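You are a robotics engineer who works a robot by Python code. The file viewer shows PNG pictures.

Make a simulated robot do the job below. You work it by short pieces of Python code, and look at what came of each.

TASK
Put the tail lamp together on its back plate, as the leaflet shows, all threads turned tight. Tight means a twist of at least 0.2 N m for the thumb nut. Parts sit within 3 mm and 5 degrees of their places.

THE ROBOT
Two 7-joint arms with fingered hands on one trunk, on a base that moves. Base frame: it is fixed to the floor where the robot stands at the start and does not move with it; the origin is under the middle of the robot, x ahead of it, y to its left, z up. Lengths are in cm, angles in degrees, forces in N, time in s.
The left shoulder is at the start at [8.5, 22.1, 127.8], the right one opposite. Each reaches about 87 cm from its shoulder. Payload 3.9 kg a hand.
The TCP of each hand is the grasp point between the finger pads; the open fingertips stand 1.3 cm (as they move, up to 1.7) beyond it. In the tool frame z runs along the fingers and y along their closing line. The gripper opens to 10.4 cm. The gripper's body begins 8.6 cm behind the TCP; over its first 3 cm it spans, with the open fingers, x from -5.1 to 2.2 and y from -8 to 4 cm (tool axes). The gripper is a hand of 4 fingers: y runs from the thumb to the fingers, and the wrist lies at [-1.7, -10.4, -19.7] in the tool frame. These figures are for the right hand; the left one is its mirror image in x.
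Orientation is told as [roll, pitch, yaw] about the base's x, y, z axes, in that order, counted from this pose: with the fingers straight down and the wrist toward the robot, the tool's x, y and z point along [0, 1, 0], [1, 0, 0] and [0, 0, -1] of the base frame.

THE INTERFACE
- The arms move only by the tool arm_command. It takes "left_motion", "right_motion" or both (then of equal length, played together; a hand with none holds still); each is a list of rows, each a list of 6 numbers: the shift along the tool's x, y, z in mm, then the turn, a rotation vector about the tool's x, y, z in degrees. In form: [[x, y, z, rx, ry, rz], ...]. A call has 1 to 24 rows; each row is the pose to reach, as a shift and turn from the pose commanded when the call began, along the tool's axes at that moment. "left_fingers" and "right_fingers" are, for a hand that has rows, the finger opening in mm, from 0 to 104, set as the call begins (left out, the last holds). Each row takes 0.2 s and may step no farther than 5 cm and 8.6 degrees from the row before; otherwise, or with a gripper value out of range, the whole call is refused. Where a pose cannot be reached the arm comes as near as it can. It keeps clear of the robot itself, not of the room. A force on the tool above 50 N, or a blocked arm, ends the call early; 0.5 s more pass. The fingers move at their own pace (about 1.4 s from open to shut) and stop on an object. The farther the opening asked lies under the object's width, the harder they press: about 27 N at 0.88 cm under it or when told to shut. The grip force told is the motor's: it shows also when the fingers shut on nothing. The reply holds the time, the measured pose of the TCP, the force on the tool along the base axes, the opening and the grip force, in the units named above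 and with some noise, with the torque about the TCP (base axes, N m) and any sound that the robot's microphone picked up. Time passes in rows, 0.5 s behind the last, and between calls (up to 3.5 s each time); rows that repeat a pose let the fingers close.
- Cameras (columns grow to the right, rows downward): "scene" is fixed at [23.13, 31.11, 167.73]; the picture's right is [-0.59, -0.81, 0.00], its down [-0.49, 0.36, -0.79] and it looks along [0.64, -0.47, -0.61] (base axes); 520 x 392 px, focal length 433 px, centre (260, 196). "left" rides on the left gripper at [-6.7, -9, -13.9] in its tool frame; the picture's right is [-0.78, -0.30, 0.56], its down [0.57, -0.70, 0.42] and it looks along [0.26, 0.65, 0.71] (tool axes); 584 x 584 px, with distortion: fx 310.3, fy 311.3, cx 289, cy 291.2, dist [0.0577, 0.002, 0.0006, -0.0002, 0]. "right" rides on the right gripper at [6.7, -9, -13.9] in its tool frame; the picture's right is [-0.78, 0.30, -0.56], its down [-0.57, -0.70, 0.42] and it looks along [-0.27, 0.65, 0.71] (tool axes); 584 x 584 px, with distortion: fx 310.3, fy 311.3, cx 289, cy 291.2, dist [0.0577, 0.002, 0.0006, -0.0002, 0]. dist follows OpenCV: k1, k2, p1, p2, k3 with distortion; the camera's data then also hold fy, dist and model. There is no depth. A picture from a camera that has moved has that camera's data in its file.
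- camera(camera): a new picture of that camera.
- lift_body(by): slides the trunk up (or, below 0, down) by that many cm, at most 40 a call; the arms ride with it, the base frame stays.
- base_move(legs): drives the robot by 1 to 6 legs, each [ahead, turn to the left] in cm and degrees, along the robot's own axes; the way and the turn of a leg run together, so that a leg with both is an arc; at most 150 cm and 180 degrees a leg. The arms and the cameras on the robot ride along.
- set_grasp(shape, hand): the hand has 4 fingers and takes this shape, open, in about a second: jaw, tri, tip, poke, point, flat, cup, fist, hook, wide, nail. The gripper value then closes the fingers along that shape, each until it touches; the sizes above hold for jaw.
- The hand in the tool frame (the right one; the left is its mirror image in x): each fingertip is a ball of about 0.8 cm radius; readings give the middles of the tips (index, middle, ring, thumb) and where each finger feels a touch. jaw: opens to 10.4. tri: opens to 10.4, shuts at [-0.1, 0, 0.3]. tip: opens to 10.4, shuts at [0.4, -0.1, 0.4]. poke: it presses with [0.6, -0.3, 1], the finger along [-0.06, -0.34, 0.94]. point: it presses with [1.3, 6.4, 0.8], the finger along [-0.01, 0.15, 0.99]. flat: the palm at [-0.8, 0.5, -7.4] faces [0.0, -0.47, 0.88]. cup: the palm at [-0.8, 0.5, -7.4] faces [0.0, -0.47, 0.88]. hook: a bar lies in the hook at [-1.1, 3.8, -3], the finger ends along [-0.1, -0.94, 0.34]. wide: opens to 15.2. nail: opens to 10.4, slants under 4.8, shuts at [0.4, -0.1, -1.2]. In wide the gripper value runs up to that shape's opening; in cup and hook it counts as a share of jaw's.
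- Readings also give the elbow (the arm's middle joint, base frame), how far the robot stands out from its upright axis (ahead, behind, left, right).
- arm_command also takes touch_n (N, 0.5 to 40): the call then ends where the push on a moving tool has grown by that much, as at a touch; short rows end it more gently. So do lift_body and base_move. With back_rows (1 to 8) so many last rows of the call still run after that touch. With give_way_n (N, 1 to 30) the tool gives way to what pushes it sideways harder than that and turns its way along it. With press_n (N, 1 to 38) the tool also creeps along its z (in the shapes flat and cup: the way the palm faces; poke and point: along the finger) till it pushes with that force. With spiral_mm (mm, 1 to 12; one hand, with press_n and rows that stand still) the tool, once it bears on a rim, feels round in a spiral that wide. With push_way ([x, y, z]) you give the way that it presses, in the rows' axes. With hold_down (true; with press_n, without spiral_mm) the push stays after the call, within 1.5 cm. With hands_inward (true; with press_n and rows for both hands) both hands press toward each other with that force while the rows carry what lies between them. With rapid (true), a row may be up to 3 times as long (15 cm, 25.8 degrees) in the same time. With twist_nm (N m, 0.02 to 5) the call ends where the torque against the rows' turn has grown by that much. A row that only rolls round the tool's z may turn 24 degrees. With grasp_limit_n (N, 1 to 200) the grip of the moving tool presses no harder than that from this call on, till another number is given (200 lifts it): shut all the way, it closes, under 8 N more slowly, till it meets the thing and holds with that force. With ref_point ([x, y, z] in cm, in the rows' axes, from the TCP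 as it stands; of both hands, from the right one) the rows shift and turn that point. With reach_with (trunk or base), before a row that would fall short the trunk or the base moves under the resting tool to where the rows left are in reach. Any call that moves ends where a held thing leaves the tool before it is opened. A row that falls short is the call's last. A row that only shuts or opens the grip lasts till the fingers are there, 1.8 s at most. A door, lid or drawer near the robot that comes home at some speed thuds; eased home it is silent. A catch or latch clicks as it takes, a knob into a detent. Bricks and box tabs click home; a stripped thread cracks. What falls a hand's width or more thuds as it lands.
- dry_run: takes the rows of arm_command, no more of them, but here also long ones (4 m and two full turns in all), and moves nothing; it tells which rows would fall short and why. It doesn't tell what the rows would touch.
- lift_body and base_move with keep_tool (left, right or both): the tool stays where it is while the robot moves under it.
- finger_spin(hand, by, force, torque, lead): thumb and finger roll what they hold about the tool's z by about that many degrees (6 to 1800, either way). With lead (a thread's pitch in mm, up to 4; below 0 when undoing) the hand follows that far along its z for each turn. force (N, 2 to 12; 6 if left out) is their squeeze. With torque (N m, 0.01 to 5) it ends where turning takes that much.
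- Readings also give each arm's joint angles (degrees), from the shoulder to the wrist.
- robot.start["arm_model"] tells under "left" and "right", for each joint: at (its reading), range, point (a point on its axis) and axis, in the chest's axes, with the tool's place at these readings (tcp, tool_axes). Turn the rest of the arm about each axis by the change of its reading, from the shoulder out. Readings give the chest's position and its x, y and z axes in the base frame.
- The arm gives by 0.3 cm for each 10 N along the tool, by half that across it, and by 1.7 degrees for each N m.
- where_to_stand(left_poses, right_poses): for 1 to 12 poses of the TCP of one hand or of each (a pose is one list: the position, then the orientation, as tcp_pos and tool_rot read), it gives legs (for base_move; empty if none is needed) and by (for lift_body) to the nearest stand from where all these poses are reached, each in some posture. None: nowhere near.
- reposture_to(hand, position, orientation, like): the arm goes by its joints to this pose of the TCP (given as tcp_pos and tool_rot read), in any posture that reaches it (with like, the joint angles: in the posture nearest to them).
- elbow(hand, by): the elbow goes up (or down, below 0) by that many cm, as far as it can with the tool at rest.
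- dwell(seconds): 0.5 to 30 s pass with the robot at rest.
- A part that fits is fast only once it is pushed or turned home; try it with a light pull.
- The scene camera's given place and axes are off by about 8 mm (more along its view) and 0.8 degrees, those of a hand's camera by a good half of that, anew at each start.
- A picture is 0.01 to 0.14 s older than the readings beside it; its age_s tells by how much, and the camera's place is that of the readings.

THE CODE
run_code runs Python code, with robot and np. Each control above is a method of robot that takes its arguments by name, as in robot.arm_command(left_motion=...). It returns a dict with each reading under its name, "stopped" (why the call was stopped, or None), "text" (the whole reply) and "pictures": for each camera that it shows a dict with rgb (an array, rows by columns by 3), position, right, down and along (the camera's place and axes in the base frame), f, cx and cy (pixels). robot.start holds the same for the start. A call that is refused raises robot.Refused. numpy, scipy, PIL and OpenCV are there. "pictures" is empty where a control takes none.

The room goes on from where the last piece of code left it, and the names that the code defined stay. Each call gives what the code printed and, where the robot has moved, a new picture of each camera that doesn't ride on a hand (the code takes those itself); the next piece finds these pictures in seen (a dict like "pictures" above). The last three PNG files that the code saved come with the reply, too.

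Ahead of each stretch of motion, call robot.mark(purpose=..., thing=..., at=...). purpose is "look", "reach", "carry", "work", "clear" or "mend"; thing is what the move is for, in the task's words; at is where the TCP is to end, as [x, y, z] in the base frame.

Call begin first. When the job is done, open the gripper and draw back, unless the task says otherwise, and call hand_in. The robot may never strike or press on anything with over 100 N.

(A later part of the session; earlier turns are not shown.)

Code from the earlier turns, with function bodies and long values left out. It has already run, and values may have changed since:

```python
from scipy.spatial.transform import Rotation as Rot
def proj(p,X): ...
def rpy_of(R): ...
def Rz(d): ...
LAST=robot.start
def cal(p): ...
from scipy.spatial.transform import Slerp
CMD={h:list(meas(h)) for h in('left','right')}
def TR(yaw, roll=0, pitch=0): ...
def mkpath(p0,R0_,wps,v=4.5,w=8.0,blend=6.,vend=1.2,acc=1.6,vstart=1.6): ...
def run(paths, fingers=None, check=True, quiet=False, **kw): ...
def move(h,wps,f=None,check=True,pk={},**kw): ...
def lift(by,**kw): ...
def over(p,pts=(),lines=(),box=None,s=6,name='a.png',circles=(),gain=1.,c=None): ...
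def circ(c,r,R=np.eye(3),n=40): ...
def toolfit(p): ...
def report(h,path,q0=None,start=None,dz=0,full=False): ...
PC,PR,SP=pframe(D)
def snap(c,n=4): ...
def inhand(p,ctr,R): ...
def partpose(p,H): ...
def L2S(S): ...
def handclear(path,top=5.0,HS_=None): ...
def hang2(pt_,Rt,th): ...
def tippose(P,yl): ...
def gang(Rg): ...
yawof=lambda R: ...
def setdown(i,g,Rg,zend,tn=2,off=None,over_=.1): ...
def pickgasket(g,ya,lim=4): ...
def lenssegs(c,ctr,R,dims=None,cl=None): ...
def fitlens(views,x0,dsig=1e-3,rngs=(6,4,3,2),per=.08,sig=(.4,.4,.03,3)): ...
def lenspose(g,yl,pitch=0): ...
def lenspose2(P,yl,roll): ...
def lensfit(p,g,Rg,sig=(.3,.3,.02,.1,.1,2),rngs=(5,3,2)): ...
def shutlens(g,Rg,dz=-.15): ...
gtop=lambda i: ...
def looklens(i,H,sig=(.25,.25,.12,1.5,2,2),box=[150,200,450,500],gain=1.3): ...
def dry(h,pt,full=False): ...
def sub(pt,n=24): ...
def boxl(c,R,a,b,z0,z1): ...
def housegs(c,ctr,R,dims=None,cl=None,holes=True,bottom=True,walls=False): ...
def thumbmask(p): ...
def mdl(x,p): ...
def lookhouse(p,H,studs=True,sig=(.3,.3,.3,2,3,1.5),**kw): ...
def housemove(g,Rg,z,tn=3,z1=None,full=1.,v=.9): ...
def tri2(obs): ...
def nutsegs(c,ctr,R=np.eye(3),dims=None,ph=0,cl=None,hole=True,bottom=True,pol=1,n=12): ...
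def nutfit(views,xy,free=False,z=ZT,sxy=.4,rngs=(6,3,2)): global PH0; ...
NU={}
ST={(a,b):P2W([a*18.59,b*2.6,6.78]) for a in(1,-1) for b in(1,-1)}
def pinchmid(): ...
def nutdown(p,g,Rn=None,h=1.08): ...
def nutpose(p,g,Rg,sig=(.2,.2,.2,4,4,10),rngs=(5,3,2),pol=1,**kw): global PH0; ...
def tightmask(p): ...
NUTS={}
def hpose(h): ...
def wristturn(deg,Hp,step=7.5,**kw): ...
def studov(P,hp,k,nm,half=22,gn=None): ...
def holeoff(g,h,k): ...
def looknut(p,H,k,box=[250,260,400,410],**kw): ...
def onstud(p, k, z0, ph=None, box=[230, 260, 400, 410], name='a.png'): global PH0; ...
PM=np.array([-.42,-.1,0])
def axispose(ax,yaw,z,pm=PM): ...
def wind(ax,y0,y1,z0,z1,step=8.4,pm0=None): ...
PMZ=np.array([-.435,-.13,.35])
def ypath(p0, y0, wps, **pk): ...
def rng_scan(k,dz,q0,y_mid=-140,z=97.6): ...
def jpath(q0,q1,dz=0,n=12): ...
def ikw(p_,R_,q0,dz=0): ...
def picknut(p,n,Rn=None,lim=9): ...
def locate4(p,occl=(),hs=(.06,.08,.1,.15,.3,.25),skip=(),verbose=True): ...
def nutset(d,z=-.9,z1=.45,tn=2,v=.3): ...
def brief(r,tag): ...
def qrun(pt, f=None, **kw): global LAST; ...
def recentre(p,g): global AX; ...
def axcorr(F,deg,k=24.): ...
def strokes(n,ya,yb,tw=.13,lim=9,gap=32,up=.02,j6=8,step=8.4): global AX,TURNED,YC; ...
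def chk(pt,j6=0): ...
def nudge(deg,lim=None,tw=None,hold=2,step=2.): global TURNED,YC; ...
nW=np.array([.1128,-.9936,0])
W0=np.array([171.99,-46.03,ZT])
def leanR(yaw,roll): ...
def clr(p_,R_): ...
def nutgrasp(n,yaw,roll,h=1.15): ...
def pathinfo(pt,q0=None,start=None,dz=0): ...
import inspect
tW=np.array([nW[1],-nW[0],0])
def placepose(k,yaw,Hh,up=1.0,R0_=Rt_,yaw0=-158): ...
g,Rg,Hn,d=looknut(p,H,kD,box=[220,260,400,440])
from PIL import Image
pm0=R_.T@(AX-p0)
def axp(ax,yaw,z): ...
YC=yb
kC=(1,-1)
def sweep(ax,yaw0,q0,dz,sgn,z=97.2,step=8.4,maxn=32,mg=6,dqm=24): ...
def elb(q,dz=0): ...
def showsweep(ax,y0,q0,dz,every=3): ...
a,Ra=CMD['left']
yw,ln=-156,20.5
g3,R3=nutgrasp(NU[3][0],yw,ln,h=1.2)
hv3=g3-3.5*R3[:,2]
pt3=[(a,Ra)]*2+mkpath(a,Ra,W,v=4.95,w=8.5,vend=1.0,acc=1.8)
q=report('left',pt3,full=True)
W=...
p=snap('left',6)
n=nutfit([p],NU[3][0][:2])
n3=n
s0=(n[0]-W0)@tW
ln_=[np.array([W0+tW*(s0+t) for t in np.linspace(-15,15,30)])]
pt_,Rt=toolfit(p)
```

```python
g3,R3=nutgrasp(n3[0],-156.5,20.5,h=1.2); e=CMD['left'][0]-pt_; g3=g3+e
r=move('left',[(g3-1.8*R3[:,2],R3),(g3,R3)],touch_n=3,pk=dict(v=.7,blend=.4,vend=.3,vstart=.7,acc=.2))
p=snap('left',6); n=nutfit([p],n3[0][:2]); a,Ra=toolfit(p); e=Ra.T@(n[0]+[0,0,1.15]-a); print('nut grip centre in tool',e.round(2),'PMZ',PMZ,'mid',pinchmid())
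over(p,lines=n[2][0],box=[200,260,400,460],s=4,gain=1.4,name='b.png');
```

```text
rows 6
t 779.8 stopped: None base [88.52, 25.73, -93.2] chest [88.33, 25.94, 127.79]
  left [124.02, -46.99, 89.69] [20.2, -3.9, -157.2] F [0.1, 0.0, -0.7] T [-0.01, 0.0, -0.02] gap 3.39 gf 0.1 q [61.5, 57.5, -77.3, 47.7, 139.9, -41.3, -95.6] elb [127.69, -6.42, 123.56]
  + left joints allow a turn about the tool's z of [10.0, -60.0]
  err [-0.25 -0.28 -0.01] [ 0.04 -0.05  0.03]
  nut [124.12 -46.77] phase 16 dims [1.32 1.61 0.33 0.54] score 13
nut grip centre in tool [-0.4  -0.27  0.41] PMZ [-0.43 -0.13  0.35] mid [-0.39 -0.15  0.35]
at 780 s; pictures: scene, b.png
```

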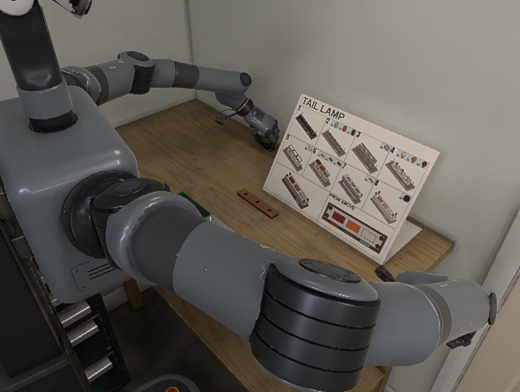

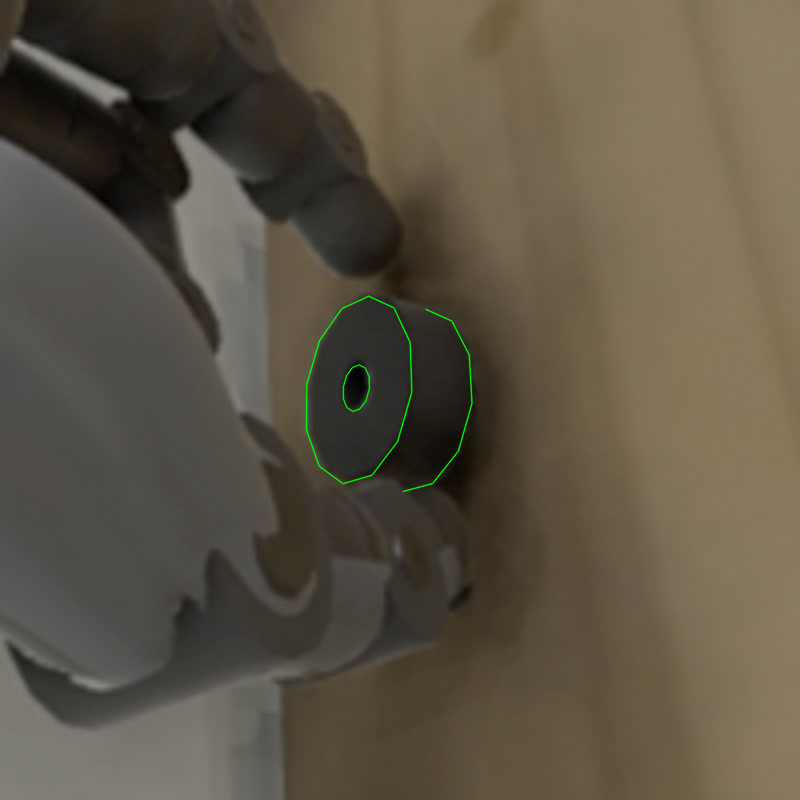

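```python
p0,R_=CMD['left']; d_=R_@np.array([0,-.1,.02])
r=run({'left':[(p0+d_,R_)]*3},{'left':0},grasp_limit_n=9,check=False)
p=snap('left',6); g,Rg,ls=nutpose(p,n[0],Rz(n[1]),sig=(.3,.3,.1,2,2,10)); H=inhand(p,g,Rg); print('  in hand',H[0],'tilt',(Rg[:2,2]*57.3).round(1),g, LAST['left_touch'])
over(p,lines=ls,box=[200,260,400,460],s=4,gain=1.4,name='b.png'); at_,Rt_=toolfit(p)
a,Ra=CMD['left']; s=a-3.2*Ra[:,2]
print([clr(s+[0,0,z_],Ra) for z_ in(0,5,10)])
```

```text
t 780.9 stopped: None base [88.52, 25.73, -93.2] chest [88.33, 25.93, 127.79]
  left [124.17, -47.06, 89.57] [20.3, -3.9, -157.1] F [-0.7, 0.1, -0.1] T [-0.02, 0.0, 0.0] gap 2.33 gf 9.0 q [61.4, 57.4, -77.2, 47.5, 139.9, -41.4, -95.7] elb [127.69, -6.42, 123.56]
  + left_mean force [-0.15, -0.03, 0.08]
  + left_touch [[-0.82, 1.06, 0.31], None, None, [0.12, -1.54, 0.24]]
  + right_mean force [-0.02, -0.02, 0.02]
  + left joints allow a turn about the tool's z of [10.0, -60.0]
  err [-0.14 -0.2   0.03] [-0.18 -0.01  0.17]
  fit n=42 inl=38 med=0.17 x [0.006, -0.074, 0.038, 1.173, 0.309, -0.502] sd [0.04, 0.1, 0.07, 0.75, 1.18, 4.17]
  in hand [-0.8  -0.26  1.46] tilt [ 0.3 -1.2] [124.12 -46.82  88.1 ] [[-0.82, 1.06, 0.31], None, None, [0.12, -1.54, 0.24]]
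[{'wall': np.float64(2.0), 'leaf': np.float64(11.2), 'table': np.float64(4.5)}, {'wall': np.float64(2.0), 'leaf': np.float64(11.2), 'table': np.float64(9.5)}, {'wall': np.float64(2.0), 'leaf': np.float64(11.3), 'table': np.float64(14.5)}]
at 781 s; pictures: scene, b.png
```

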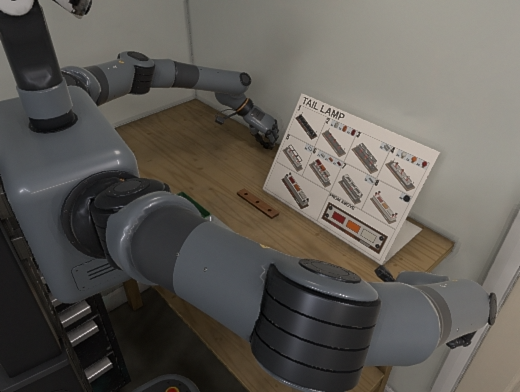

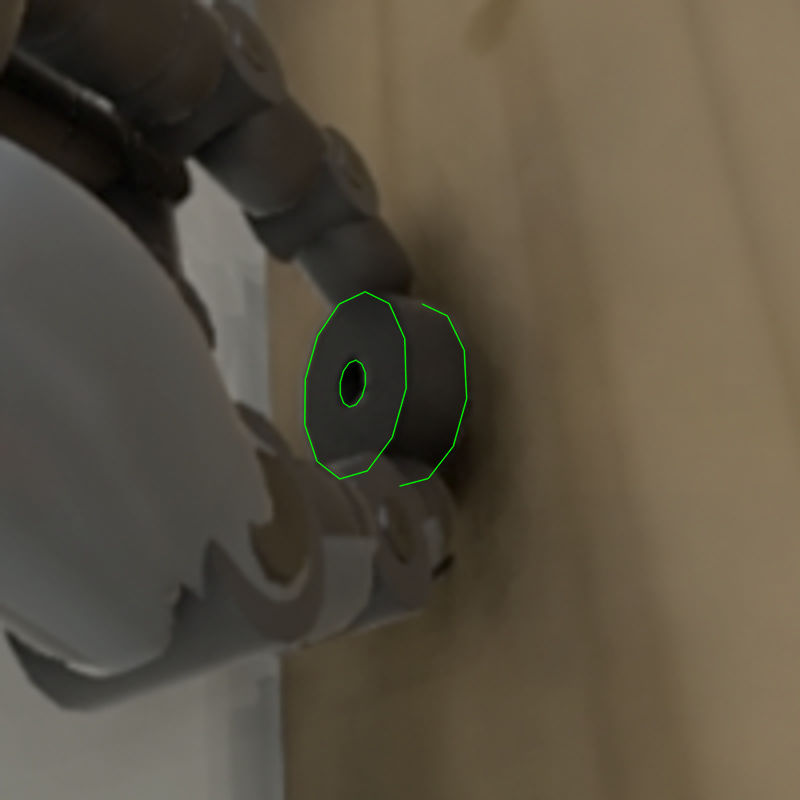

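```python
yp=-235; Rp=Rz(yp-rpy_of(Rt_)[2])@Rt_; tp=ST[kC]+[0,0,1.0]-Rp@H[0]
robot.mark(purpose='carry',thing='thumb nut (fourth)',at=[float(x) for x in tp-[0,0,1.9]])
r=lift(13)
s,Rs=CMD['left']; print(s,LAST.get('left_touch'))
W=[((120.5,-34,102.6),leanR(-168,15)),((105,-19,102.5),leanR(-209,15)),(tp+[.7,-.7,2.3],Rp),(tp,Rp)]
ptc=mkpath(s,Rs,W,v=4.9,w=8.4,vend=.8,acc=1.6,vstart=1.6); q2=report('left',ptc,full=True); dry('left',ptc)
print([ (clr(*x)['wall'],clr(*x)['leaf']) for x in ptc[:6]])
```

```text
t 782.9 stopped: None base [88.52, 25.73, -93.2] chest [88.49, 25.82, 141.01]
  left [124.09, -47.11, 102.52] [20.3, -3.9, -157.1] F [-0.5, 0.0, 0.8] T [0.03, 0.02, 0.01] gap 2.11 gf 8.6 q [60.1, 57.2, -74.4, 47.8, 137.0, -41.7, -94.7] elb [127.66, -6.49, 136.17]
  right [41.48, -24.07, 109.14] [-0.1, 0.0, -104.0] F [-0.4, 0.2, -0.4] T [-0.03, -0.01, 0.01] gap 3.28 gf 0.1 q [89.0, 99.7, -120.0, 98.6, -103.8, 22.5, -139.4] elb [38.3, 13.26, 149.77]
  + left_touch [[-0.83, 0.94, 0.37], None, None, [0.05, -1.43, 0.3]]
[124.07 -47.04 102.79] [[-0.83, 0.94, 0.37], None, None, [0.05, -1.43, 0.3]]
left rows 15 link-axis dist {'chest': 42.2, 'studs': 24.4, 'bench': 24.3, 'leaf': 26.7} min elbow z 136.8 ikerr 0.0 margins [110  65  55  16  25  72  64] end q [  58   70  -91  126  113  -39 -106] elb [133.  -2. 138.]
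[124. -46. 103.] [ 60.  61. -76.  54. 137. -40. -93.] 0.0 elb [129.  -5. 137.] wr [133. -37. 121.]
[123. -43. 103.] [ 59.  66. -78.  64. 138. -38. -92.] 0.0 elb [131.  -4. 138.] wr [132. -35. 121.]
[122. -39. 103.] [ 58.  73. -80.  76. 138. -37. -92.] 0.0 elb [133.  -2. 140.] wr [132. -32. 121.]
[120. -34. 103.] [ 57.  78. -81.  85. 138. -37. -93.] 0.0 elb [134.   0. 141.] wr [130. -29. 121.]
[117. -31. 103.] [ 57.  81. -81.  93. 137. -38. -96.] 0.0 elb [135.   1. 141.] wr [128. -27. 121.]
[114. -28. 103.] [ 57.  82. -82.  99. 136. -39. -98.] 0.0 elb [135.   1. 142.] wr [126. -26. 121.]
[111. -25. 103.] [  58.   82.  -83.  104.  134.  -40. -100.] 0.0 elb [135.   2. 142.] wr [123. -24. 121.]
[108. -22. 103.] [  59.   82.  -84.  109.  131.  -41. -101.] 0.0 elb [135.   1. 142.] wr [120. -23. 121.]
[106. -19. 102.] [  59.   81.  -85.  114.  128.  -42. -102.] 0.0 elb [135.   1. 142.] wr [117. -22. 121.]
[103. -16. 102.] [  60.   79.  -86.  119.  125.  -42. -104.] 0.0 elb [135.   0. 141.] wr [115. -20. 121.]
[100. -13. 102.] [  60.   78.  -87.  123.  123.  -42. -106.] 0.0 elb [134.  -0. 141.] wr [112. -18. 121.]
[ 98. -11. 102.] [  60.   76.  -88.  126.  120.  -42. -107.] 0.0 elb [134.  -1. 140.] wr [109. -17. 120.]
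[ 97.  -9. 102.] [  60.   74.  -89.  128.  117.  -42. -107.] 0.0 elb [133.  -1. 140.] wr [108. -15. 120.]
[ 96.  -8. 100.] [  59.   72.  -91.  127.  115.  -41. -107.] 0.0 elb [133.  -2. 139.] wr [107. -15. 118.]
[ 96.  -8. 100.] [  58.   71.  -91.  126.  114.  -40. -107.] 0.0 elb [133.  -2. 138.] wr [107. -15. 118.]
every row is in reach
[(np.float64(2.3), np.float64(11.1)), (np.float64(5.2), np.float64(10.0)), (np.float64(9.6), np.float64(9.5)), (np.float64(14.0), np.float64(10.0)), (np.float64(18.0), np.float64(9.9)), (np.float64(20.1), np.float64(10.6))]
at 783 s; pictures: scene
```

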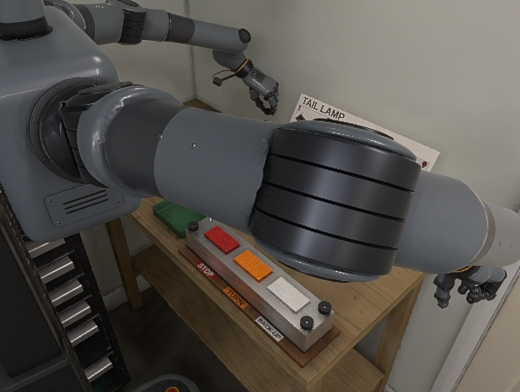

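```python
p=snap('left',6); g,Rg=partpose(p,H); g,Rg,ls=nutpose(p,g,Rg,sig=(.1,.1,.1,3,3,10)); H2=inhand(p,g,Rg); print('in hand',H2[0],'tilt',(Rg[:2,2]*57.3).round(1))
over(p,lines=ls,box=[200,260,400,460],s=4,gain=1.4,name='b.png')
tilt=np.degrees(np.arccos(Rg[2,2]))
if tilt<4:
    r=run({'left':ptc})
    p=snap('left',6); g,Rg,Hn,d=looknut(p,H2,kC,box=[220,260,400,440]); print('g-ST',(PR.T@(g-ST[kC])).round(2))
```

```text
fit n=43 inl=34 med=0.23 x [-0.036, 0.074, 0.018, -0.637, -0.282, -1.795] sd [0.03, 0.07, 0.05, 0.96, 1.35, 4.16]
in hand [-0.86 -0.26  1.42] tilt [-0.  -0.7]
t 786.3 stopped: None base [88.52, 25.73, -93.2] chest [88.48, 25.8, 140.95]
  left [96.07, -7.84, 99.45] [20.4, -3.9, 124.8] F [-0.1, -0.4, 0.0] T [-0.02, 0.0, 0.02] gap 2.11 gf 8.9 q [58.0, 71.4, -91.1, 126.6, 114.2, -40.2, -107.8] elb [132.63, -1.59, 138.57]
  + left_touch [[-0.83, 1.05, 0.4], None, None, [-0.02, -1.4, 0.25]]
  + left joints allow a turn about the tool's z of [190.0, -130.0]
  !! off by [ 0.4   0.43 -0.16] [ 0.05  0.06 -0.32]
  err [ 0.4   0.43 -0.16] [ 0.05  0.06 -0.32]
  fit n=46 inl=41 med=0.19 x [0.044, -0.015, 0.054, 0.762, 0.938, -0.729] sd [0.07, 0.02, 0.05, 1.31, 0.76, 3.51]
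  nut base from hole axis/stud top [0.45 0.3  1.14] tilt [ 0.4 -1. ] in hand [-0.86 -0.27  1.36] housing [-0.04  0.08  0.22 -0.14 -0.1   0.2 ]
g-ST [0.43 0.34 1.08]
at 786 s; pictures: scene, b.png, a.png
```

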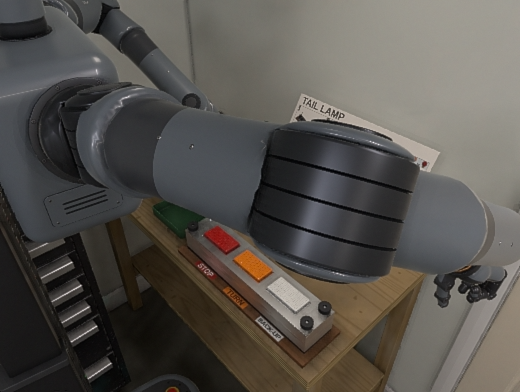

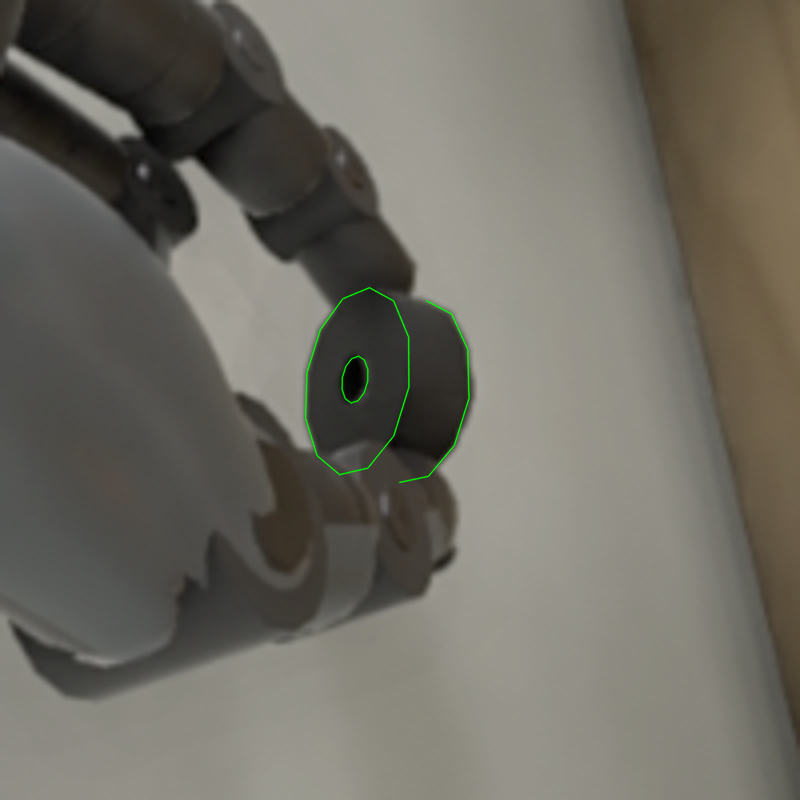

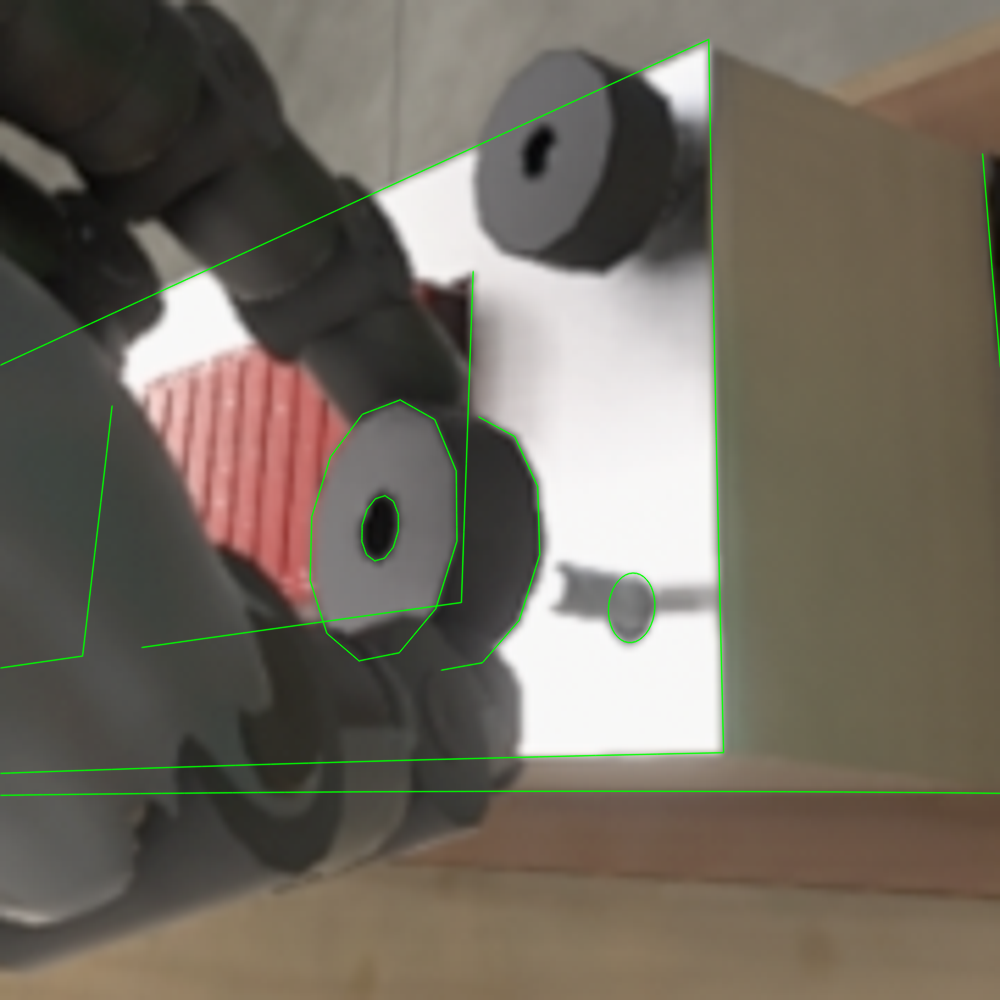

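```python
h,ls=locate4(p,occl=[list(circ(g+[0,0,1.6],1.35))+list(circ(g+[0,0,.5],1.35))],skip=list(ST),verbose=True)
g_,R_=hpose(h); c=cal(p); hole=g_+R_@[18.6,-2.6,5.375]
print('hole',hole,'ST',ST[kC],'hole-ST (plate axes)',(PR.T@(hole-ST[kC])).round(2))
g,Rg=partpose(p,Hn); print('nut',g,PR.T@(g-hole))
u=proj(c,(ST[kC]-[0,0,.3])[None])[0].astype(int); box=[u[0]-45,u[1]-30,u[0]+25,u[1]+20]
cl=Rg.T@(c['position']-g)
ls=[circ(hole,.39),circ(hole+[0,0,1.18],.29),circ(hole,.29)]+L2S(nutsegs(c,g,Rg,cl=cl))+[circ(g,.33)]
a1,_=over(p,lines=ls,box=box,s=11,name=None,gain=1.0); b1,_=over(p,box=box,s=11,name=None,gain=1.0)
Image.fromarray(np.vstack([a1,b1])).save('a.png')
print('view dir',PR.T@(g-c['position'])/np.linalg.norm(g-c['position']), np.linalg.norm(g-c['position']))
```

```text
fit n=107 inl=104 med=0.17 x [-0.176, 0.042, -0.037, -0.038, -0.079, -0.008, 0.021, 0.027, -0.105, -0.126, -0.12, -0.153] sd [0.08, 0.08, 0.08, 0.07, 0.07, 0.08, 0.05, 0.07, 0.08, 0.12, 0.19, 0.14]
hole [95.99 -7.93 95.65] ST [96.01 -7.97 96.89] hole-ST (plate axes) [-0.02  0.05 -1.24]
nut [96.4  -7.58 97.97] [0.44 0.29 2.32]
view dir [-0.77  0.17 -0.62] 19.098289501542876
at 786 s; pictures: a.png
```

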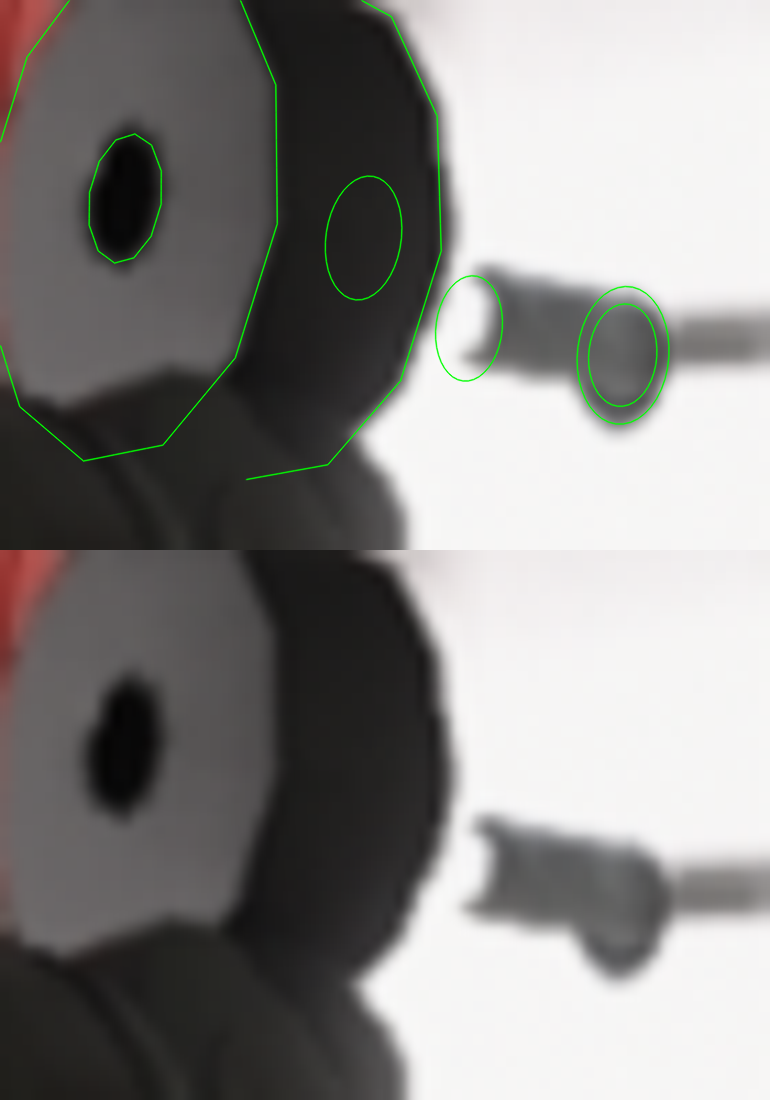

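```python
z_before=LAST['left_tcp_pos'][2]
r=nutset([.43,.22,1.13],z=-.9)
print('went down',z_before-r['left_tcp_pos'][2])
p=snap('left',6); g,Rg,Hn2,d=looknut(p,Hn,kC,box=[220,260,400,440]); print('g-ST',(PR.T@(g-ST[kC])).round(2))
```

```text
rows 8
t 788.5 stopped: stopped in row 8 (left hand): the force on the tool changed by as much as was asked; the commanded pose now lies on the row's line, as far along as the tool got base [88.52, 25.73, -93.1] chest [88.4, 25.82, 141.03]
  left [95.7, -8.12, 97.68] [20.3, -4.0, 124.7] F [2.5, 0.7, -2.9] T [-0.01, -0.01, -0.03] gap 2.06 gf 9.7 q [56.4, 68.4, -91.4, 123.4, 113.1, -39.7, -108.5] elb [131.93, -2.26, 137.08]
  + left_touch [[-0.77, 1.09, 0.43], None, None, [-0.09, -1.37, 0.34]]
  + left joints allow a turn about the tool's z of [190.0, -140.0]
  + stopped in row 8 (left hand) the force on the tool changed by as much as was asked; the commanded pose now lies on the row's line, as far along as the tool got
went down 1.769999999999996
  fit n=40 inl=37 med=0.16 x [0.071, 0.038, -0.041, -0.718, -0.886, -0.244] sd [0.07, 0.02, 0.05, 1.35, 0.87, 3.5]
  nut base from hole axis/stud top [ 0.1   0.02 -0.86] tilt [-0.5 -0.2] in hand [-0.95 -0.3   1.37] housing [-0.02  0.05  0.31 -0.08 -0.22  0.15]
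g-ST [ 0.09  0.07 -0.81]
at 789 s; pictures: scene, a.png
```

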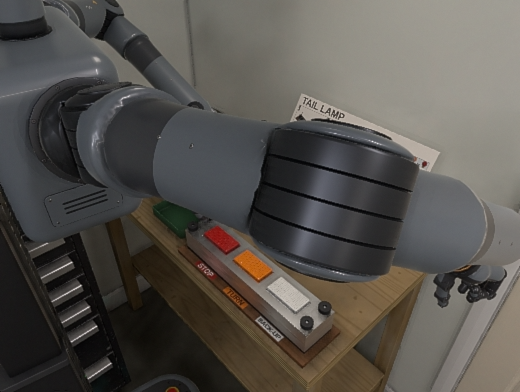

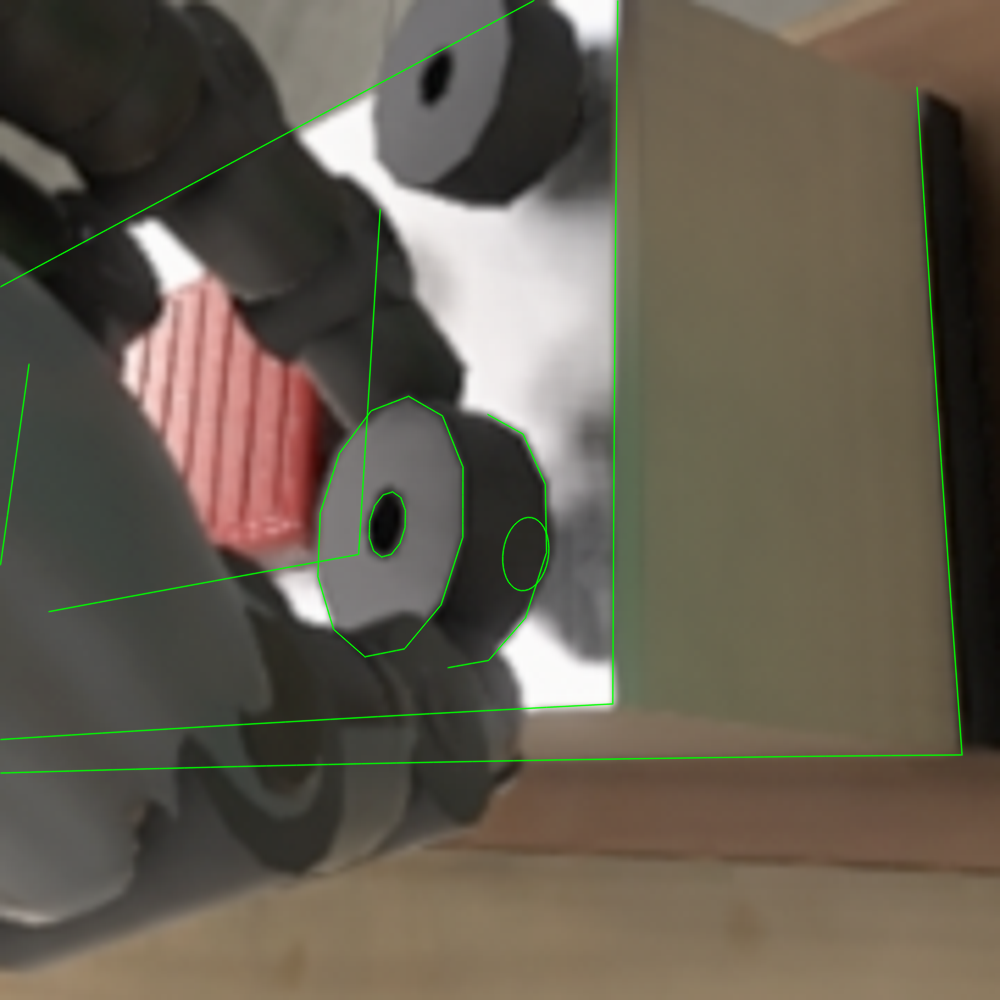

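```python
NUTS[kC]=3
p0,R_=CMD['left']; cgrip=Hn2[0]+Hn2[1]@[0,0,1.12]; print('grip centre in hand',cgrip); cgrip=(cgrip+np.array([-.43,-.14,.38]))/2
piv=p0+R_@cgrip; piv[:2]+=np.array(LAST['left_wrist_force'][:2])/24*.7
AX=piv.copy(); YA,YB=-218,-378; Re=TR(YA); zC=piv[2]+PMZ[2]-.05; print(AX,zC,p0)
N=4; sl=Slerp([0,1],Rot.from_matrix(np.array([R_,Re]))); pt=[(p0,R_)]
for i in range(1,N+1):
    t=i/N; Ri=sl(t).as_matrix(); off=cgrip+(np.r_[PM[:2],PMZ[2]]-cgrip)*t; pt.append((piv-[0,0,.05*t]-Ri@off,Ri))
q=report('left',pt); st=pt[-1]
for cyc in range(4):
    f=wind(AX,YA,YB,zC,zC); q=report('left',f,q0=q,start=st); b=wind(AX,YB,YA,zC,zC); q=report('left',b,q0=q,start=f[-1]); st=b[-1]
dry('left',pt+f[:19]); handclear(f)
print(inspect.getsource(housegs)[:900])
```

```text
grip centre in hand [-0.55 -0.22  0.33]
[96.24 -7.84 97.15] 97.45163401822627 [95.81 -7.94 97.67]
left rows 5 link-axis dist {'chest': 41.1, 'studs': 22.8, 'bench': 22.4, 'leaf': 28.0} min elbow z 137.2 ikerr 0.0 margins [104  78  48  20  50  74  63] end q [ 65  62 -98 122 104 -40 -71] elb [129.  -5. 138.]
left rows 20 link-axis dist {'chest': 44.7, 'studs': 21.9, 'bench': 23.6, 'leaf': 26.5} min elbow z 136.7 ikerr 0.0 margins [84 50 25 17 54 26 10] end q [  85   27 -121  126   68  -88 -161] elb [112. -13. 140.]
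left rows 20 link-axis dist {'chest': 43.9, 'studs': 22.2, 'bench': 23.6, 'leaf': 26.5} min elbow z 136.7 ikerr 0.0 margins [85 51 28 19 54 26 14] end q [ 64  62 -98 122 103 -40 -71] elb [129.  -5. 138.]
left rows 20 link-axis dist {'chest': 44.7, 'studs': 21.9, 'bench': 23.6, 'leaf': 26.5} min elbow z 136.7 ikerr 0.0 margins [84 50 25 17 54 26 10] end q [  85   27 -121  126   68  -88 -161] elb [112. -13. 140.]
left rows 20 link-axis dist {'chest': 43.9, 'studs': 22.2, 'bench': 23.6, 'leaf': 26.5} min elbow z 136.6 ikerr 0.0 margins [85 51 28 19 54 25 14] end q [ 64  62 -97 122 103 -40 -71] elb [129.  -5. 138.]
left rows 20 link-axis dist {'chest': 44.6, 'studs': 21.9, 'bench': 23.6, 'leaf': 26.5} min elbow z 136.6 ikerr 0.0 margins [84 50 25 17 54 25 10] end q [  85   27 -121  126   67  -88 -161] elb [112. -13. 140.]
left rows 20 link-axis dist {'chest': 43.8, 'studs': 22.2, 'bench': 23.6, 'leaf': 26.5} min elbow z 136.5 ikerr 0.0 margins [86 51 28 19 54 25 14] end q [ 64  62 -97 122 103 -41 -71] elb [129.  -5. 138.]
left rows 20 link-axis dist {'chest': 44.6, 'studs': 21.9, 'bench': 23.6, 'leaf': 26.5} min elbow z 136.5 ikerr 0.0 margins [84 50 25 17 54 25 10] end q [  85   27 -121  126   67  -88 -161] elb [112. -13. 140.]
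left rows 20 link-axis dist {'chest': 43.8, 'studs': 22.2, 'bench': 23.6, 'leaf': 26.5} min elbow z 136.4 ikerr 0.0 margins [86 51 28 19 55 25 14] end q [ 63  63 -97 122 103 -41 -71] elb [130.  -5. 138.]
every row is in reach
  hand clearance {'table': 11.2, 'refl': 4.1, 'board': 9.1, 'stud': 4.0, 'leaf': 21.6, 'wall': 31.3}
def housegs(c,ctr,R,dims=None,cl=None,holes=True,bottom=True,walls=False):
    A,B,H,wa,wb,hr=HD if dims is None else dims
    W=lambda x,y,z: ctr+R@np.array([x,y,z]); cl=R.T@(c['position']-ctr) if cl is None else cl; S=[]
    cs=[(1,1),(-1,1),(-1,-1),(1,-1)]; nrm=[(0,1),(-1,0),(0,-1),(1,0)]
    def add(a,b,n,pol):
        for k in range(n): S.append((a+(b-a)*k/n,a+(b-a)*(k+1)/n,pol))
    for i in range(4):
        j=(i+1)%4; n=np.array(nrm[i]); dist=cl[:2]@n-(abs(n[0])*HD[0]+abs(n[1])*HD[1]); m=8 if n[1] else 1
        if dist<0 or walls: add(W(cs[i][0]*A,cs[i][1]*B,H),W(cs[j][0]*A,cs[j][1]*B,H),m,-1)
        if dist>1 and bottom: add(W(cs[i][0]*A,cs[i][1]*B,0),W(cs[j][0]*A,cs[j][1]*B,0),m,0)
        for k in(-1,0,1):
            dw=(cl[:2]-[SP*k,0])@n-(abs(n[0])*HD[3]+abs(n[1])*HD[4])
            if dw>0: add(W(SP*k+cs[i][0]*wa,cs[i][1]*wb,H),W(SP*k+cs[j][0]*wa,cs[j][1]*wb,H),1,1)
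at 789 s; pictures: scene
```

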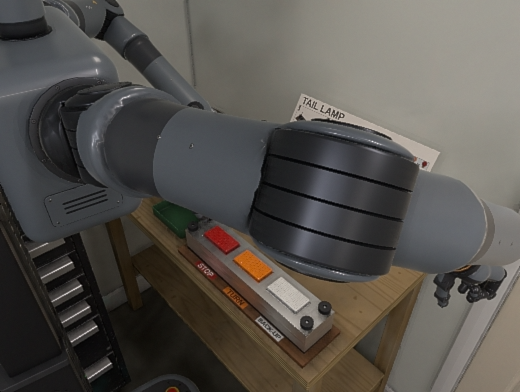

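```python
YA,YB=-214,-369; Re=TR(YA)
sl=Slerp([0,1],Rot.from_matrix(np.array([R_,Re]))); pt=[(p0,R_)]
for i in range(1,N+1):
    t=i/N; Ri=sl(t).as_matrix(); off=cgrip+(np.r_[PM[:2],PMZ[2]]-cgrip)*t; pt.append((piv-[0,0,.05*t]-Ri@off,Ri))
robot.mark(purpose='work',thing='thumb nut (fourth)',at=[float(x) for x in pt[-1][0]])
r=qrun(pt,32); brief(r,'back'); YC=YA; TURNED=0; print(r.get('left_touch'))
p=snap('left',6); g,ph=onstud(p,kC,-.8)
```

```text
back t 791 yaw 146 z 97.36 F [-0.2, -0.4, -0.1] Tz -0.02 gap 3.08 gf 0.0 q [64, 64, -98, 123, 102, -38, -67]  []
None
  nut gap to housing 0.62 off [-0.    0.02] phase 19 score 28 in tool [-0.45 -0.02  1.57] housing [-0.06  0.05  0.24 -0.05 -0.13  1.17]
at 791 s; pictures: scene, a.png
```

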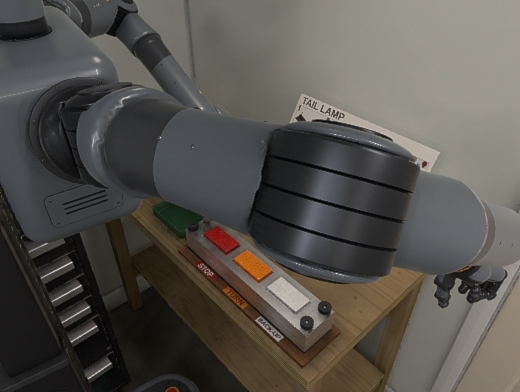

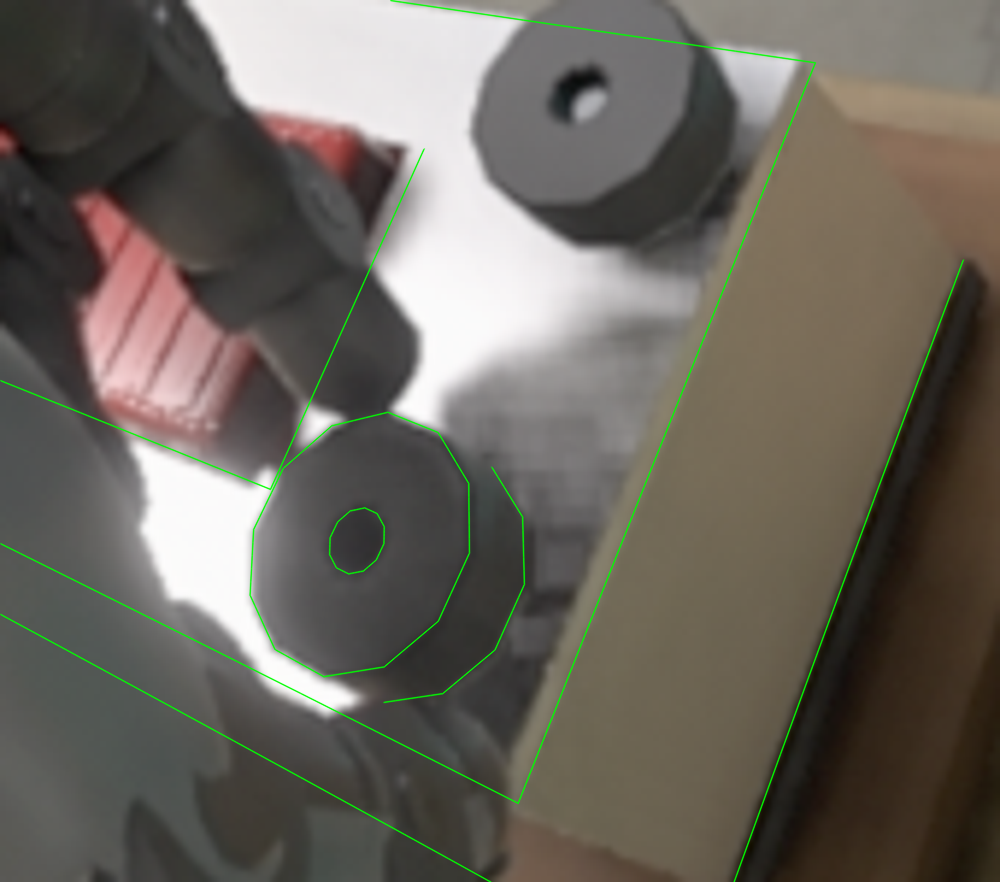

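```python
p0,R_=CMD['left']; p0=p0-[0,0,.05]; z=p0[2]
r=qrun([(p0,R_)]*2,0,grasp_limit_n=9); brief(r,'grip'); print(r['left_mean force'],r.get('left_touch'))
AX=AX+np.r_[np.array(r['left_mean force'][:2])/24*.7,0]; pm0=R_.T@(AX-p0); pm0[2]=0
r=qrun(wind(AX,YA,YB,z,z,pm0=pm0),press_n=2); YC=YB; TURNED=155; brief(r,'first'); print(r['left_ft_torque'],CMD['left'][0],r.get('left_touch'))
p=snap('left',6); g,ph=onstud(p,kC,-.8)
```

```text
grip t 792 yaw 146 z 97.38 F [0.2, 0.6, -0.2] Tz 0.01 gap 2.30 gf 9.3 q [64, 64, -98, 123, 102, -38, -67]  []
Traceback (most recent call last):
  File "code341", line 2, in <module>
    r=qrun([(p0,R_)]*2,0,grasp_limit_n=9); brief(r,'grip'); print(r['left_mean force'],r.get('left_touch'))
                                                                  ~^^^^^^^^^^^^^^^^^^^
KeyError: 'left_mean force'
at 792 s; pictures: scene
```

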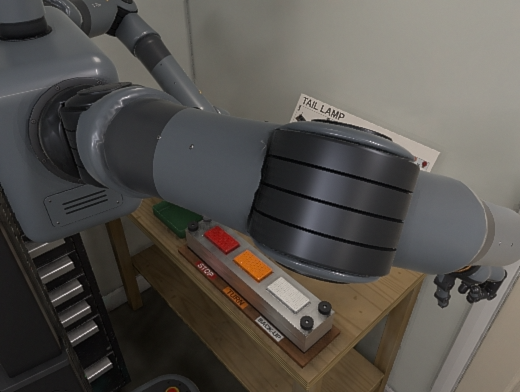

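```python
pm0=R_.T@(AX-p0); pm0[2]=0
r=qrun(wind(AX,YA,YB,z,z,pm0=pm0),press_n=2); YC=YB; TURNED=155; brief(r,'first'); print(r['left_ft_torque'],CMD['left'][0],r.get('left_touch'))
p=snap('left',6); g,ph=onstud(p,kC,-.8)
```

```text
first t 796 yaw -9 z 97.37 F [1.6, -0.8, 0.9] Tz 0.09 gap 2.36 gf 8.9 q [80, 30, -116, 124, 71, -92, -159]  []
[0.03, -0.04, 0.09] [96.41 -7.45 97.32] [[-0.57, 1.19, 0.34], None, None, [-0.23, -1.45, 0.14]]
  nut gap to housing 0.74 off [ 0.04 -0.01] phase 20 score 24 in tool [-0.56 -0.26  1.09] housing [-0.06  0.01  0.23 -0.17 -0.2   0.31]
at 796 s; pictures: scene, a.png
```

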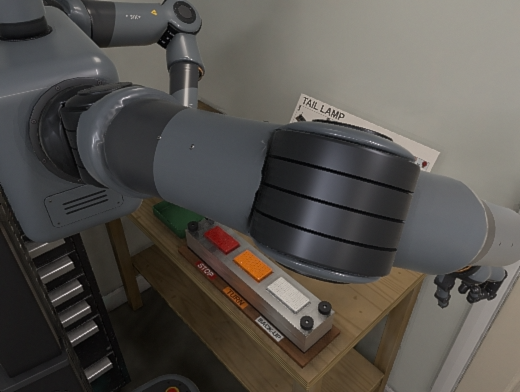

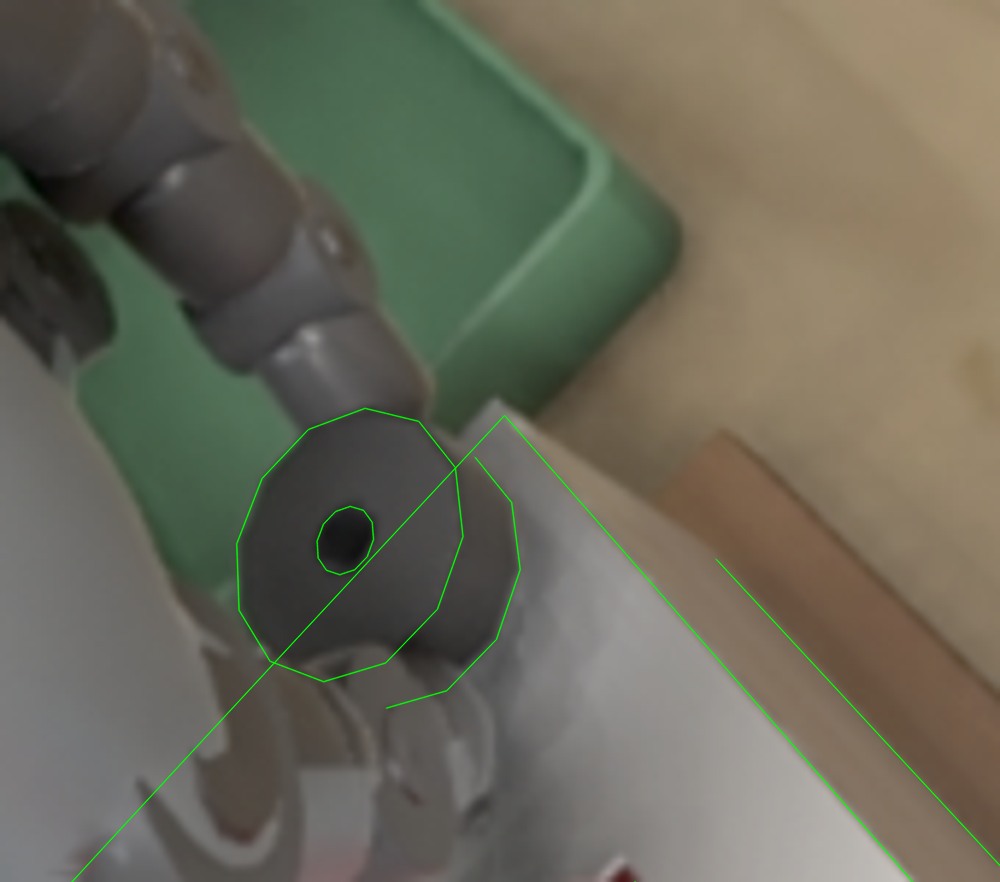

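```python
def ftmean(n=12):
    R_=[robot.camera(camera='left') for i in range(n)]
    if 'left_ft_torque' not in R_[0]: return list(R_[0].keys())
    return np.mean([x['left_wrist_force'] for x in R_],0).round(2),np.mean([x['left_ft_torque'] for x in R_],0).round(3),np.std([x['left_ft_torque'][2] for x in R_]).round(3),R_[-1]['clock']
print(ftmean()); print(LAST['text'])
```

```text
['stopped', 'text', 'taken', 'pictures']
clock: 796.5
left_tcp_pos: [96.22, -7.6, 97.37]
left_tool_rot: [0.3, -0.1, -9.1]
left_wrist_force: [1.6, -0.8, 0.9]
left_ft_torque: [0.03, -0.04, 0.09]
left_finger_gap: 2.36
left_gripper_force: 8.9
left_shape: tip
left_fingertips: [[-0.79, 1.8, 0.36], [1.08, -0.27, -5.69], [2.98, -0.53, -6.24], [0.0, -1.98, 0.24]]
left_touch: [[-0.57, 1.19, 0.34], -, -, [-0.23, -1.45, 0.14]]
left_joint angles: [80.1, 29.7, -115.8, 123.9, 71.3, -92.3, -158.8]
left_elbow: [113.38, -12.78, 137.89]
right_tcp_pos: [41.57, -24.07, 109.24]
right_tool_rot: [-0.1, -0.1, -104.0]
right_wrist_force: [-0.6, -0.7, 1.2]
right_ft_torque: [-0.04, -0.03, 0.02]
right_finger_gap: 3.28
right_gripper_force: 0.2
right_shape: tri
right_fingertips: [[0.89, 2.44, 0.45], [-1.18, 2.42, 0.33], [-3.01, -0.73, -5.39], [-0.04, -2.46, 0.3]]
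right_joint angles: [88.9, 99.9, -119.7, 98.6, -103.6, 22.6, -139.6]
right_elbow: [38.1, 13.43, 149.73]
left joints allow a turn about the tool's z of: [50.0, -360.0]
trunk travel left (down, up): [-86.3, 7.7]
robot x, y, heading: [88.52, 25.73, -93.2]
stands out: [58.5, 23.5, 34.4, 56.6]
chest position: [88.38, 25.82, 140.93]
chest axes: [[-0.0568, -0.9984, -0.0003], [0.9984, -0.0568, 0.0002], [-0.0002, -0.0003, 1.0]]
at 796 s; pictures: none, as the robot has not moved
```

```python
AX=AX+.6*axcorr([1.6,-.8],155)
print(strokes(2,YA,YB,tw=.13,lim=9,up=.0))
p=snap('left',6); g,ph=onstud(p,kC,-.8)
```

```text
back t 802 yaw 146 z 97.11 F [0.6, -0.3, 0.2] Tz 0.00 gap 3.35 gf 0.0 q [57, 64, -92, 123, 98, -42, -66]  []
  turn 310 t 807 yaw -9 z 97.24 F [1.0, -0.2, 1.3] Tz 0.05 gap 2.27 gf 8.3 q [80, 29, -116, 124, 71, -92, -159]  []
  back t 812 yaw 146 z 97.21 F [0.3, -0.3, 1.0] Tz 0.02 gap 3.42 gf 0.1 q [56, 64, -91, 123, 98, -43, -66]  []
  turn 465 t 817 yaw -9 z 97.23 F [-1.3, -1.2, -0.1] Tz 0.04 gap 2.24 gf 3.9 q [79, 30, -116, 124, 70, -93, -159]  []
None
  nut gap to housing 0.53 off [0.01 0.02] phase 16 score 27 in tool [-0.49 -0.22  1.26] housing [-0.06  0.02  0.24 -0.14 -0.21  0.29]
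at 817 s; pictures: scene, a.png
```

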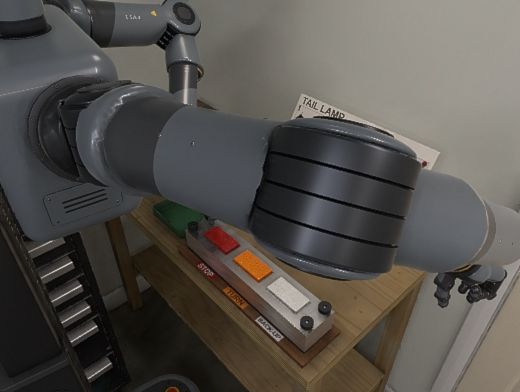

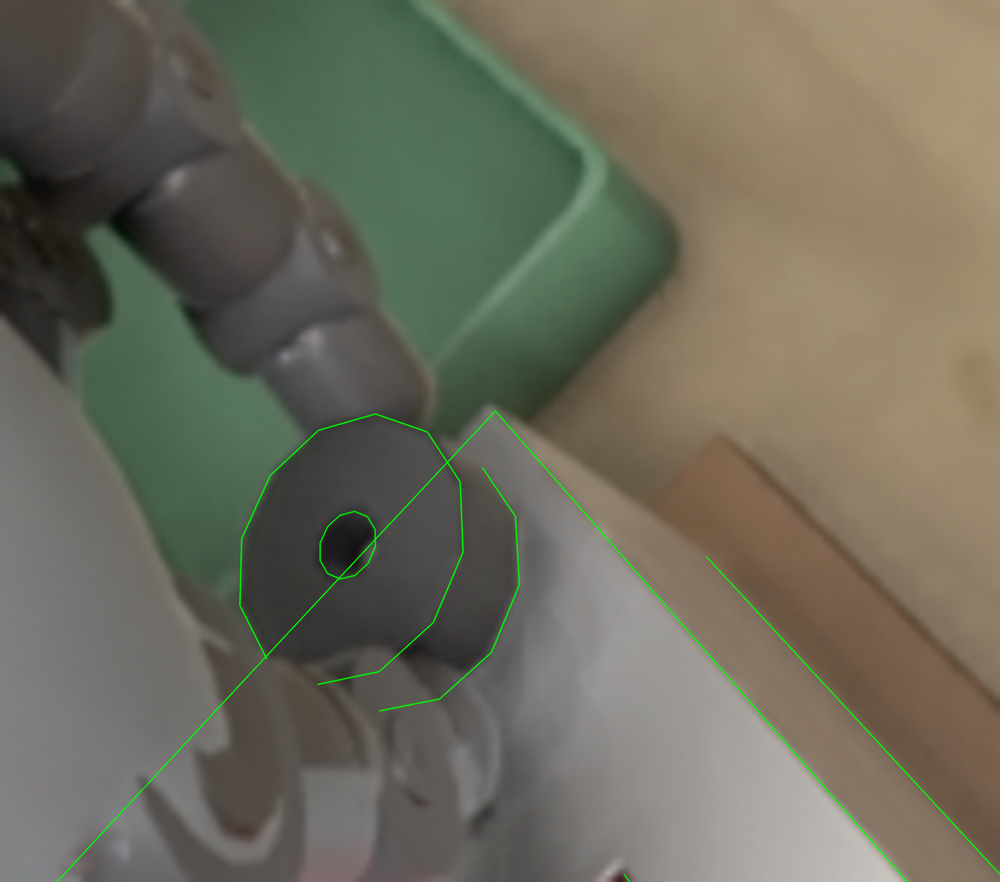

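```python
print(strokes(5,YA,YB,tw=.13,lim=9,up=.025))
p=snap('left',6); g,ph=onstud(p,kC,-1.0)
```

```text
back t 823 yaw 146 z 97.10 F [0.8, -0.3, 0.6] Tz -0.02 gap 3.13 gf 0.0 q [57, 64, -91, 123, 97, -42, -66]  []
  turn 620 t 828 yaw -9 z 97.17 F [1.1, -0.4, -0.1] Tz 0.02 gap 2.32 gf 8.8 q [80, 30, -115, 124, 71, -93, -159]  []
  back t 833 yaw 146 z 97.17 F [-0.3, 0.2, -0.5] Tz -0.01 gap 3.14 gf 0.1 q [57, 64, -91, 124, 98, -43, -66]  []
  turn 775 t 838 yaw -9 z 97.16 F [1.5, -0.4, -0.7] Tz 0.02 gap 2.05 gf 9.6 q [78, 30, -115, 124, 70, -94, -159]  []
  back t 843 yaw 146 z 97.12 F [1.0, 1.5, -0.3] Tz -0.01 gap 3.18 gf 0.0 q [55, 64, -90, 123, 97, -44, -66]  []
  turn 930 t 848 yaw -9 z 97.11 F [0.1, 0.2, 0.9] Tz 0.02 gap 2.10 gf 3.8 q [78, 30, -115, 124, 70, -93, -159]  []
  back t 854 yaw 146 z 97.22 F [0.3, -0.3, 0.5] Tz 0.00 gap 3.08 gf 0.0 q [55, 64, -89, 123, 98, -44, -66]  []
  turn 1085 t 859 yaw -9 z 97.18 F [-1.6, 0.4, -0.9] Tz 0.02 gap 2.12 gf 8.9 q [78, 30, -115, 124, 70, -94, -159]  []
  back t 864 yaw 146 z 97.14 F [0.0, -0.6, 1.2] Tz 0.01 gap 3.12 gf 0.1 q [55, 64, -89, 123, 97, -44, -66]  []
  turn 1240 t 869 yaw -9 z 97.27 F [-0.2, 0.5, 0.2] Tz 0.02 gap 2.03 gf 9.1 q [78, 30, -115, 123, 70, -94, -159]  []
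None
  nut gap to housing 0.35 off [ 0.03 -0.  ] phase 10 score 26 in tool [-0.49 -0.22  1.34] housing [-0.06  0.04  0.26 -0.16 -0.14  0.28]
at 869 s; pictures: scene, a.png
```

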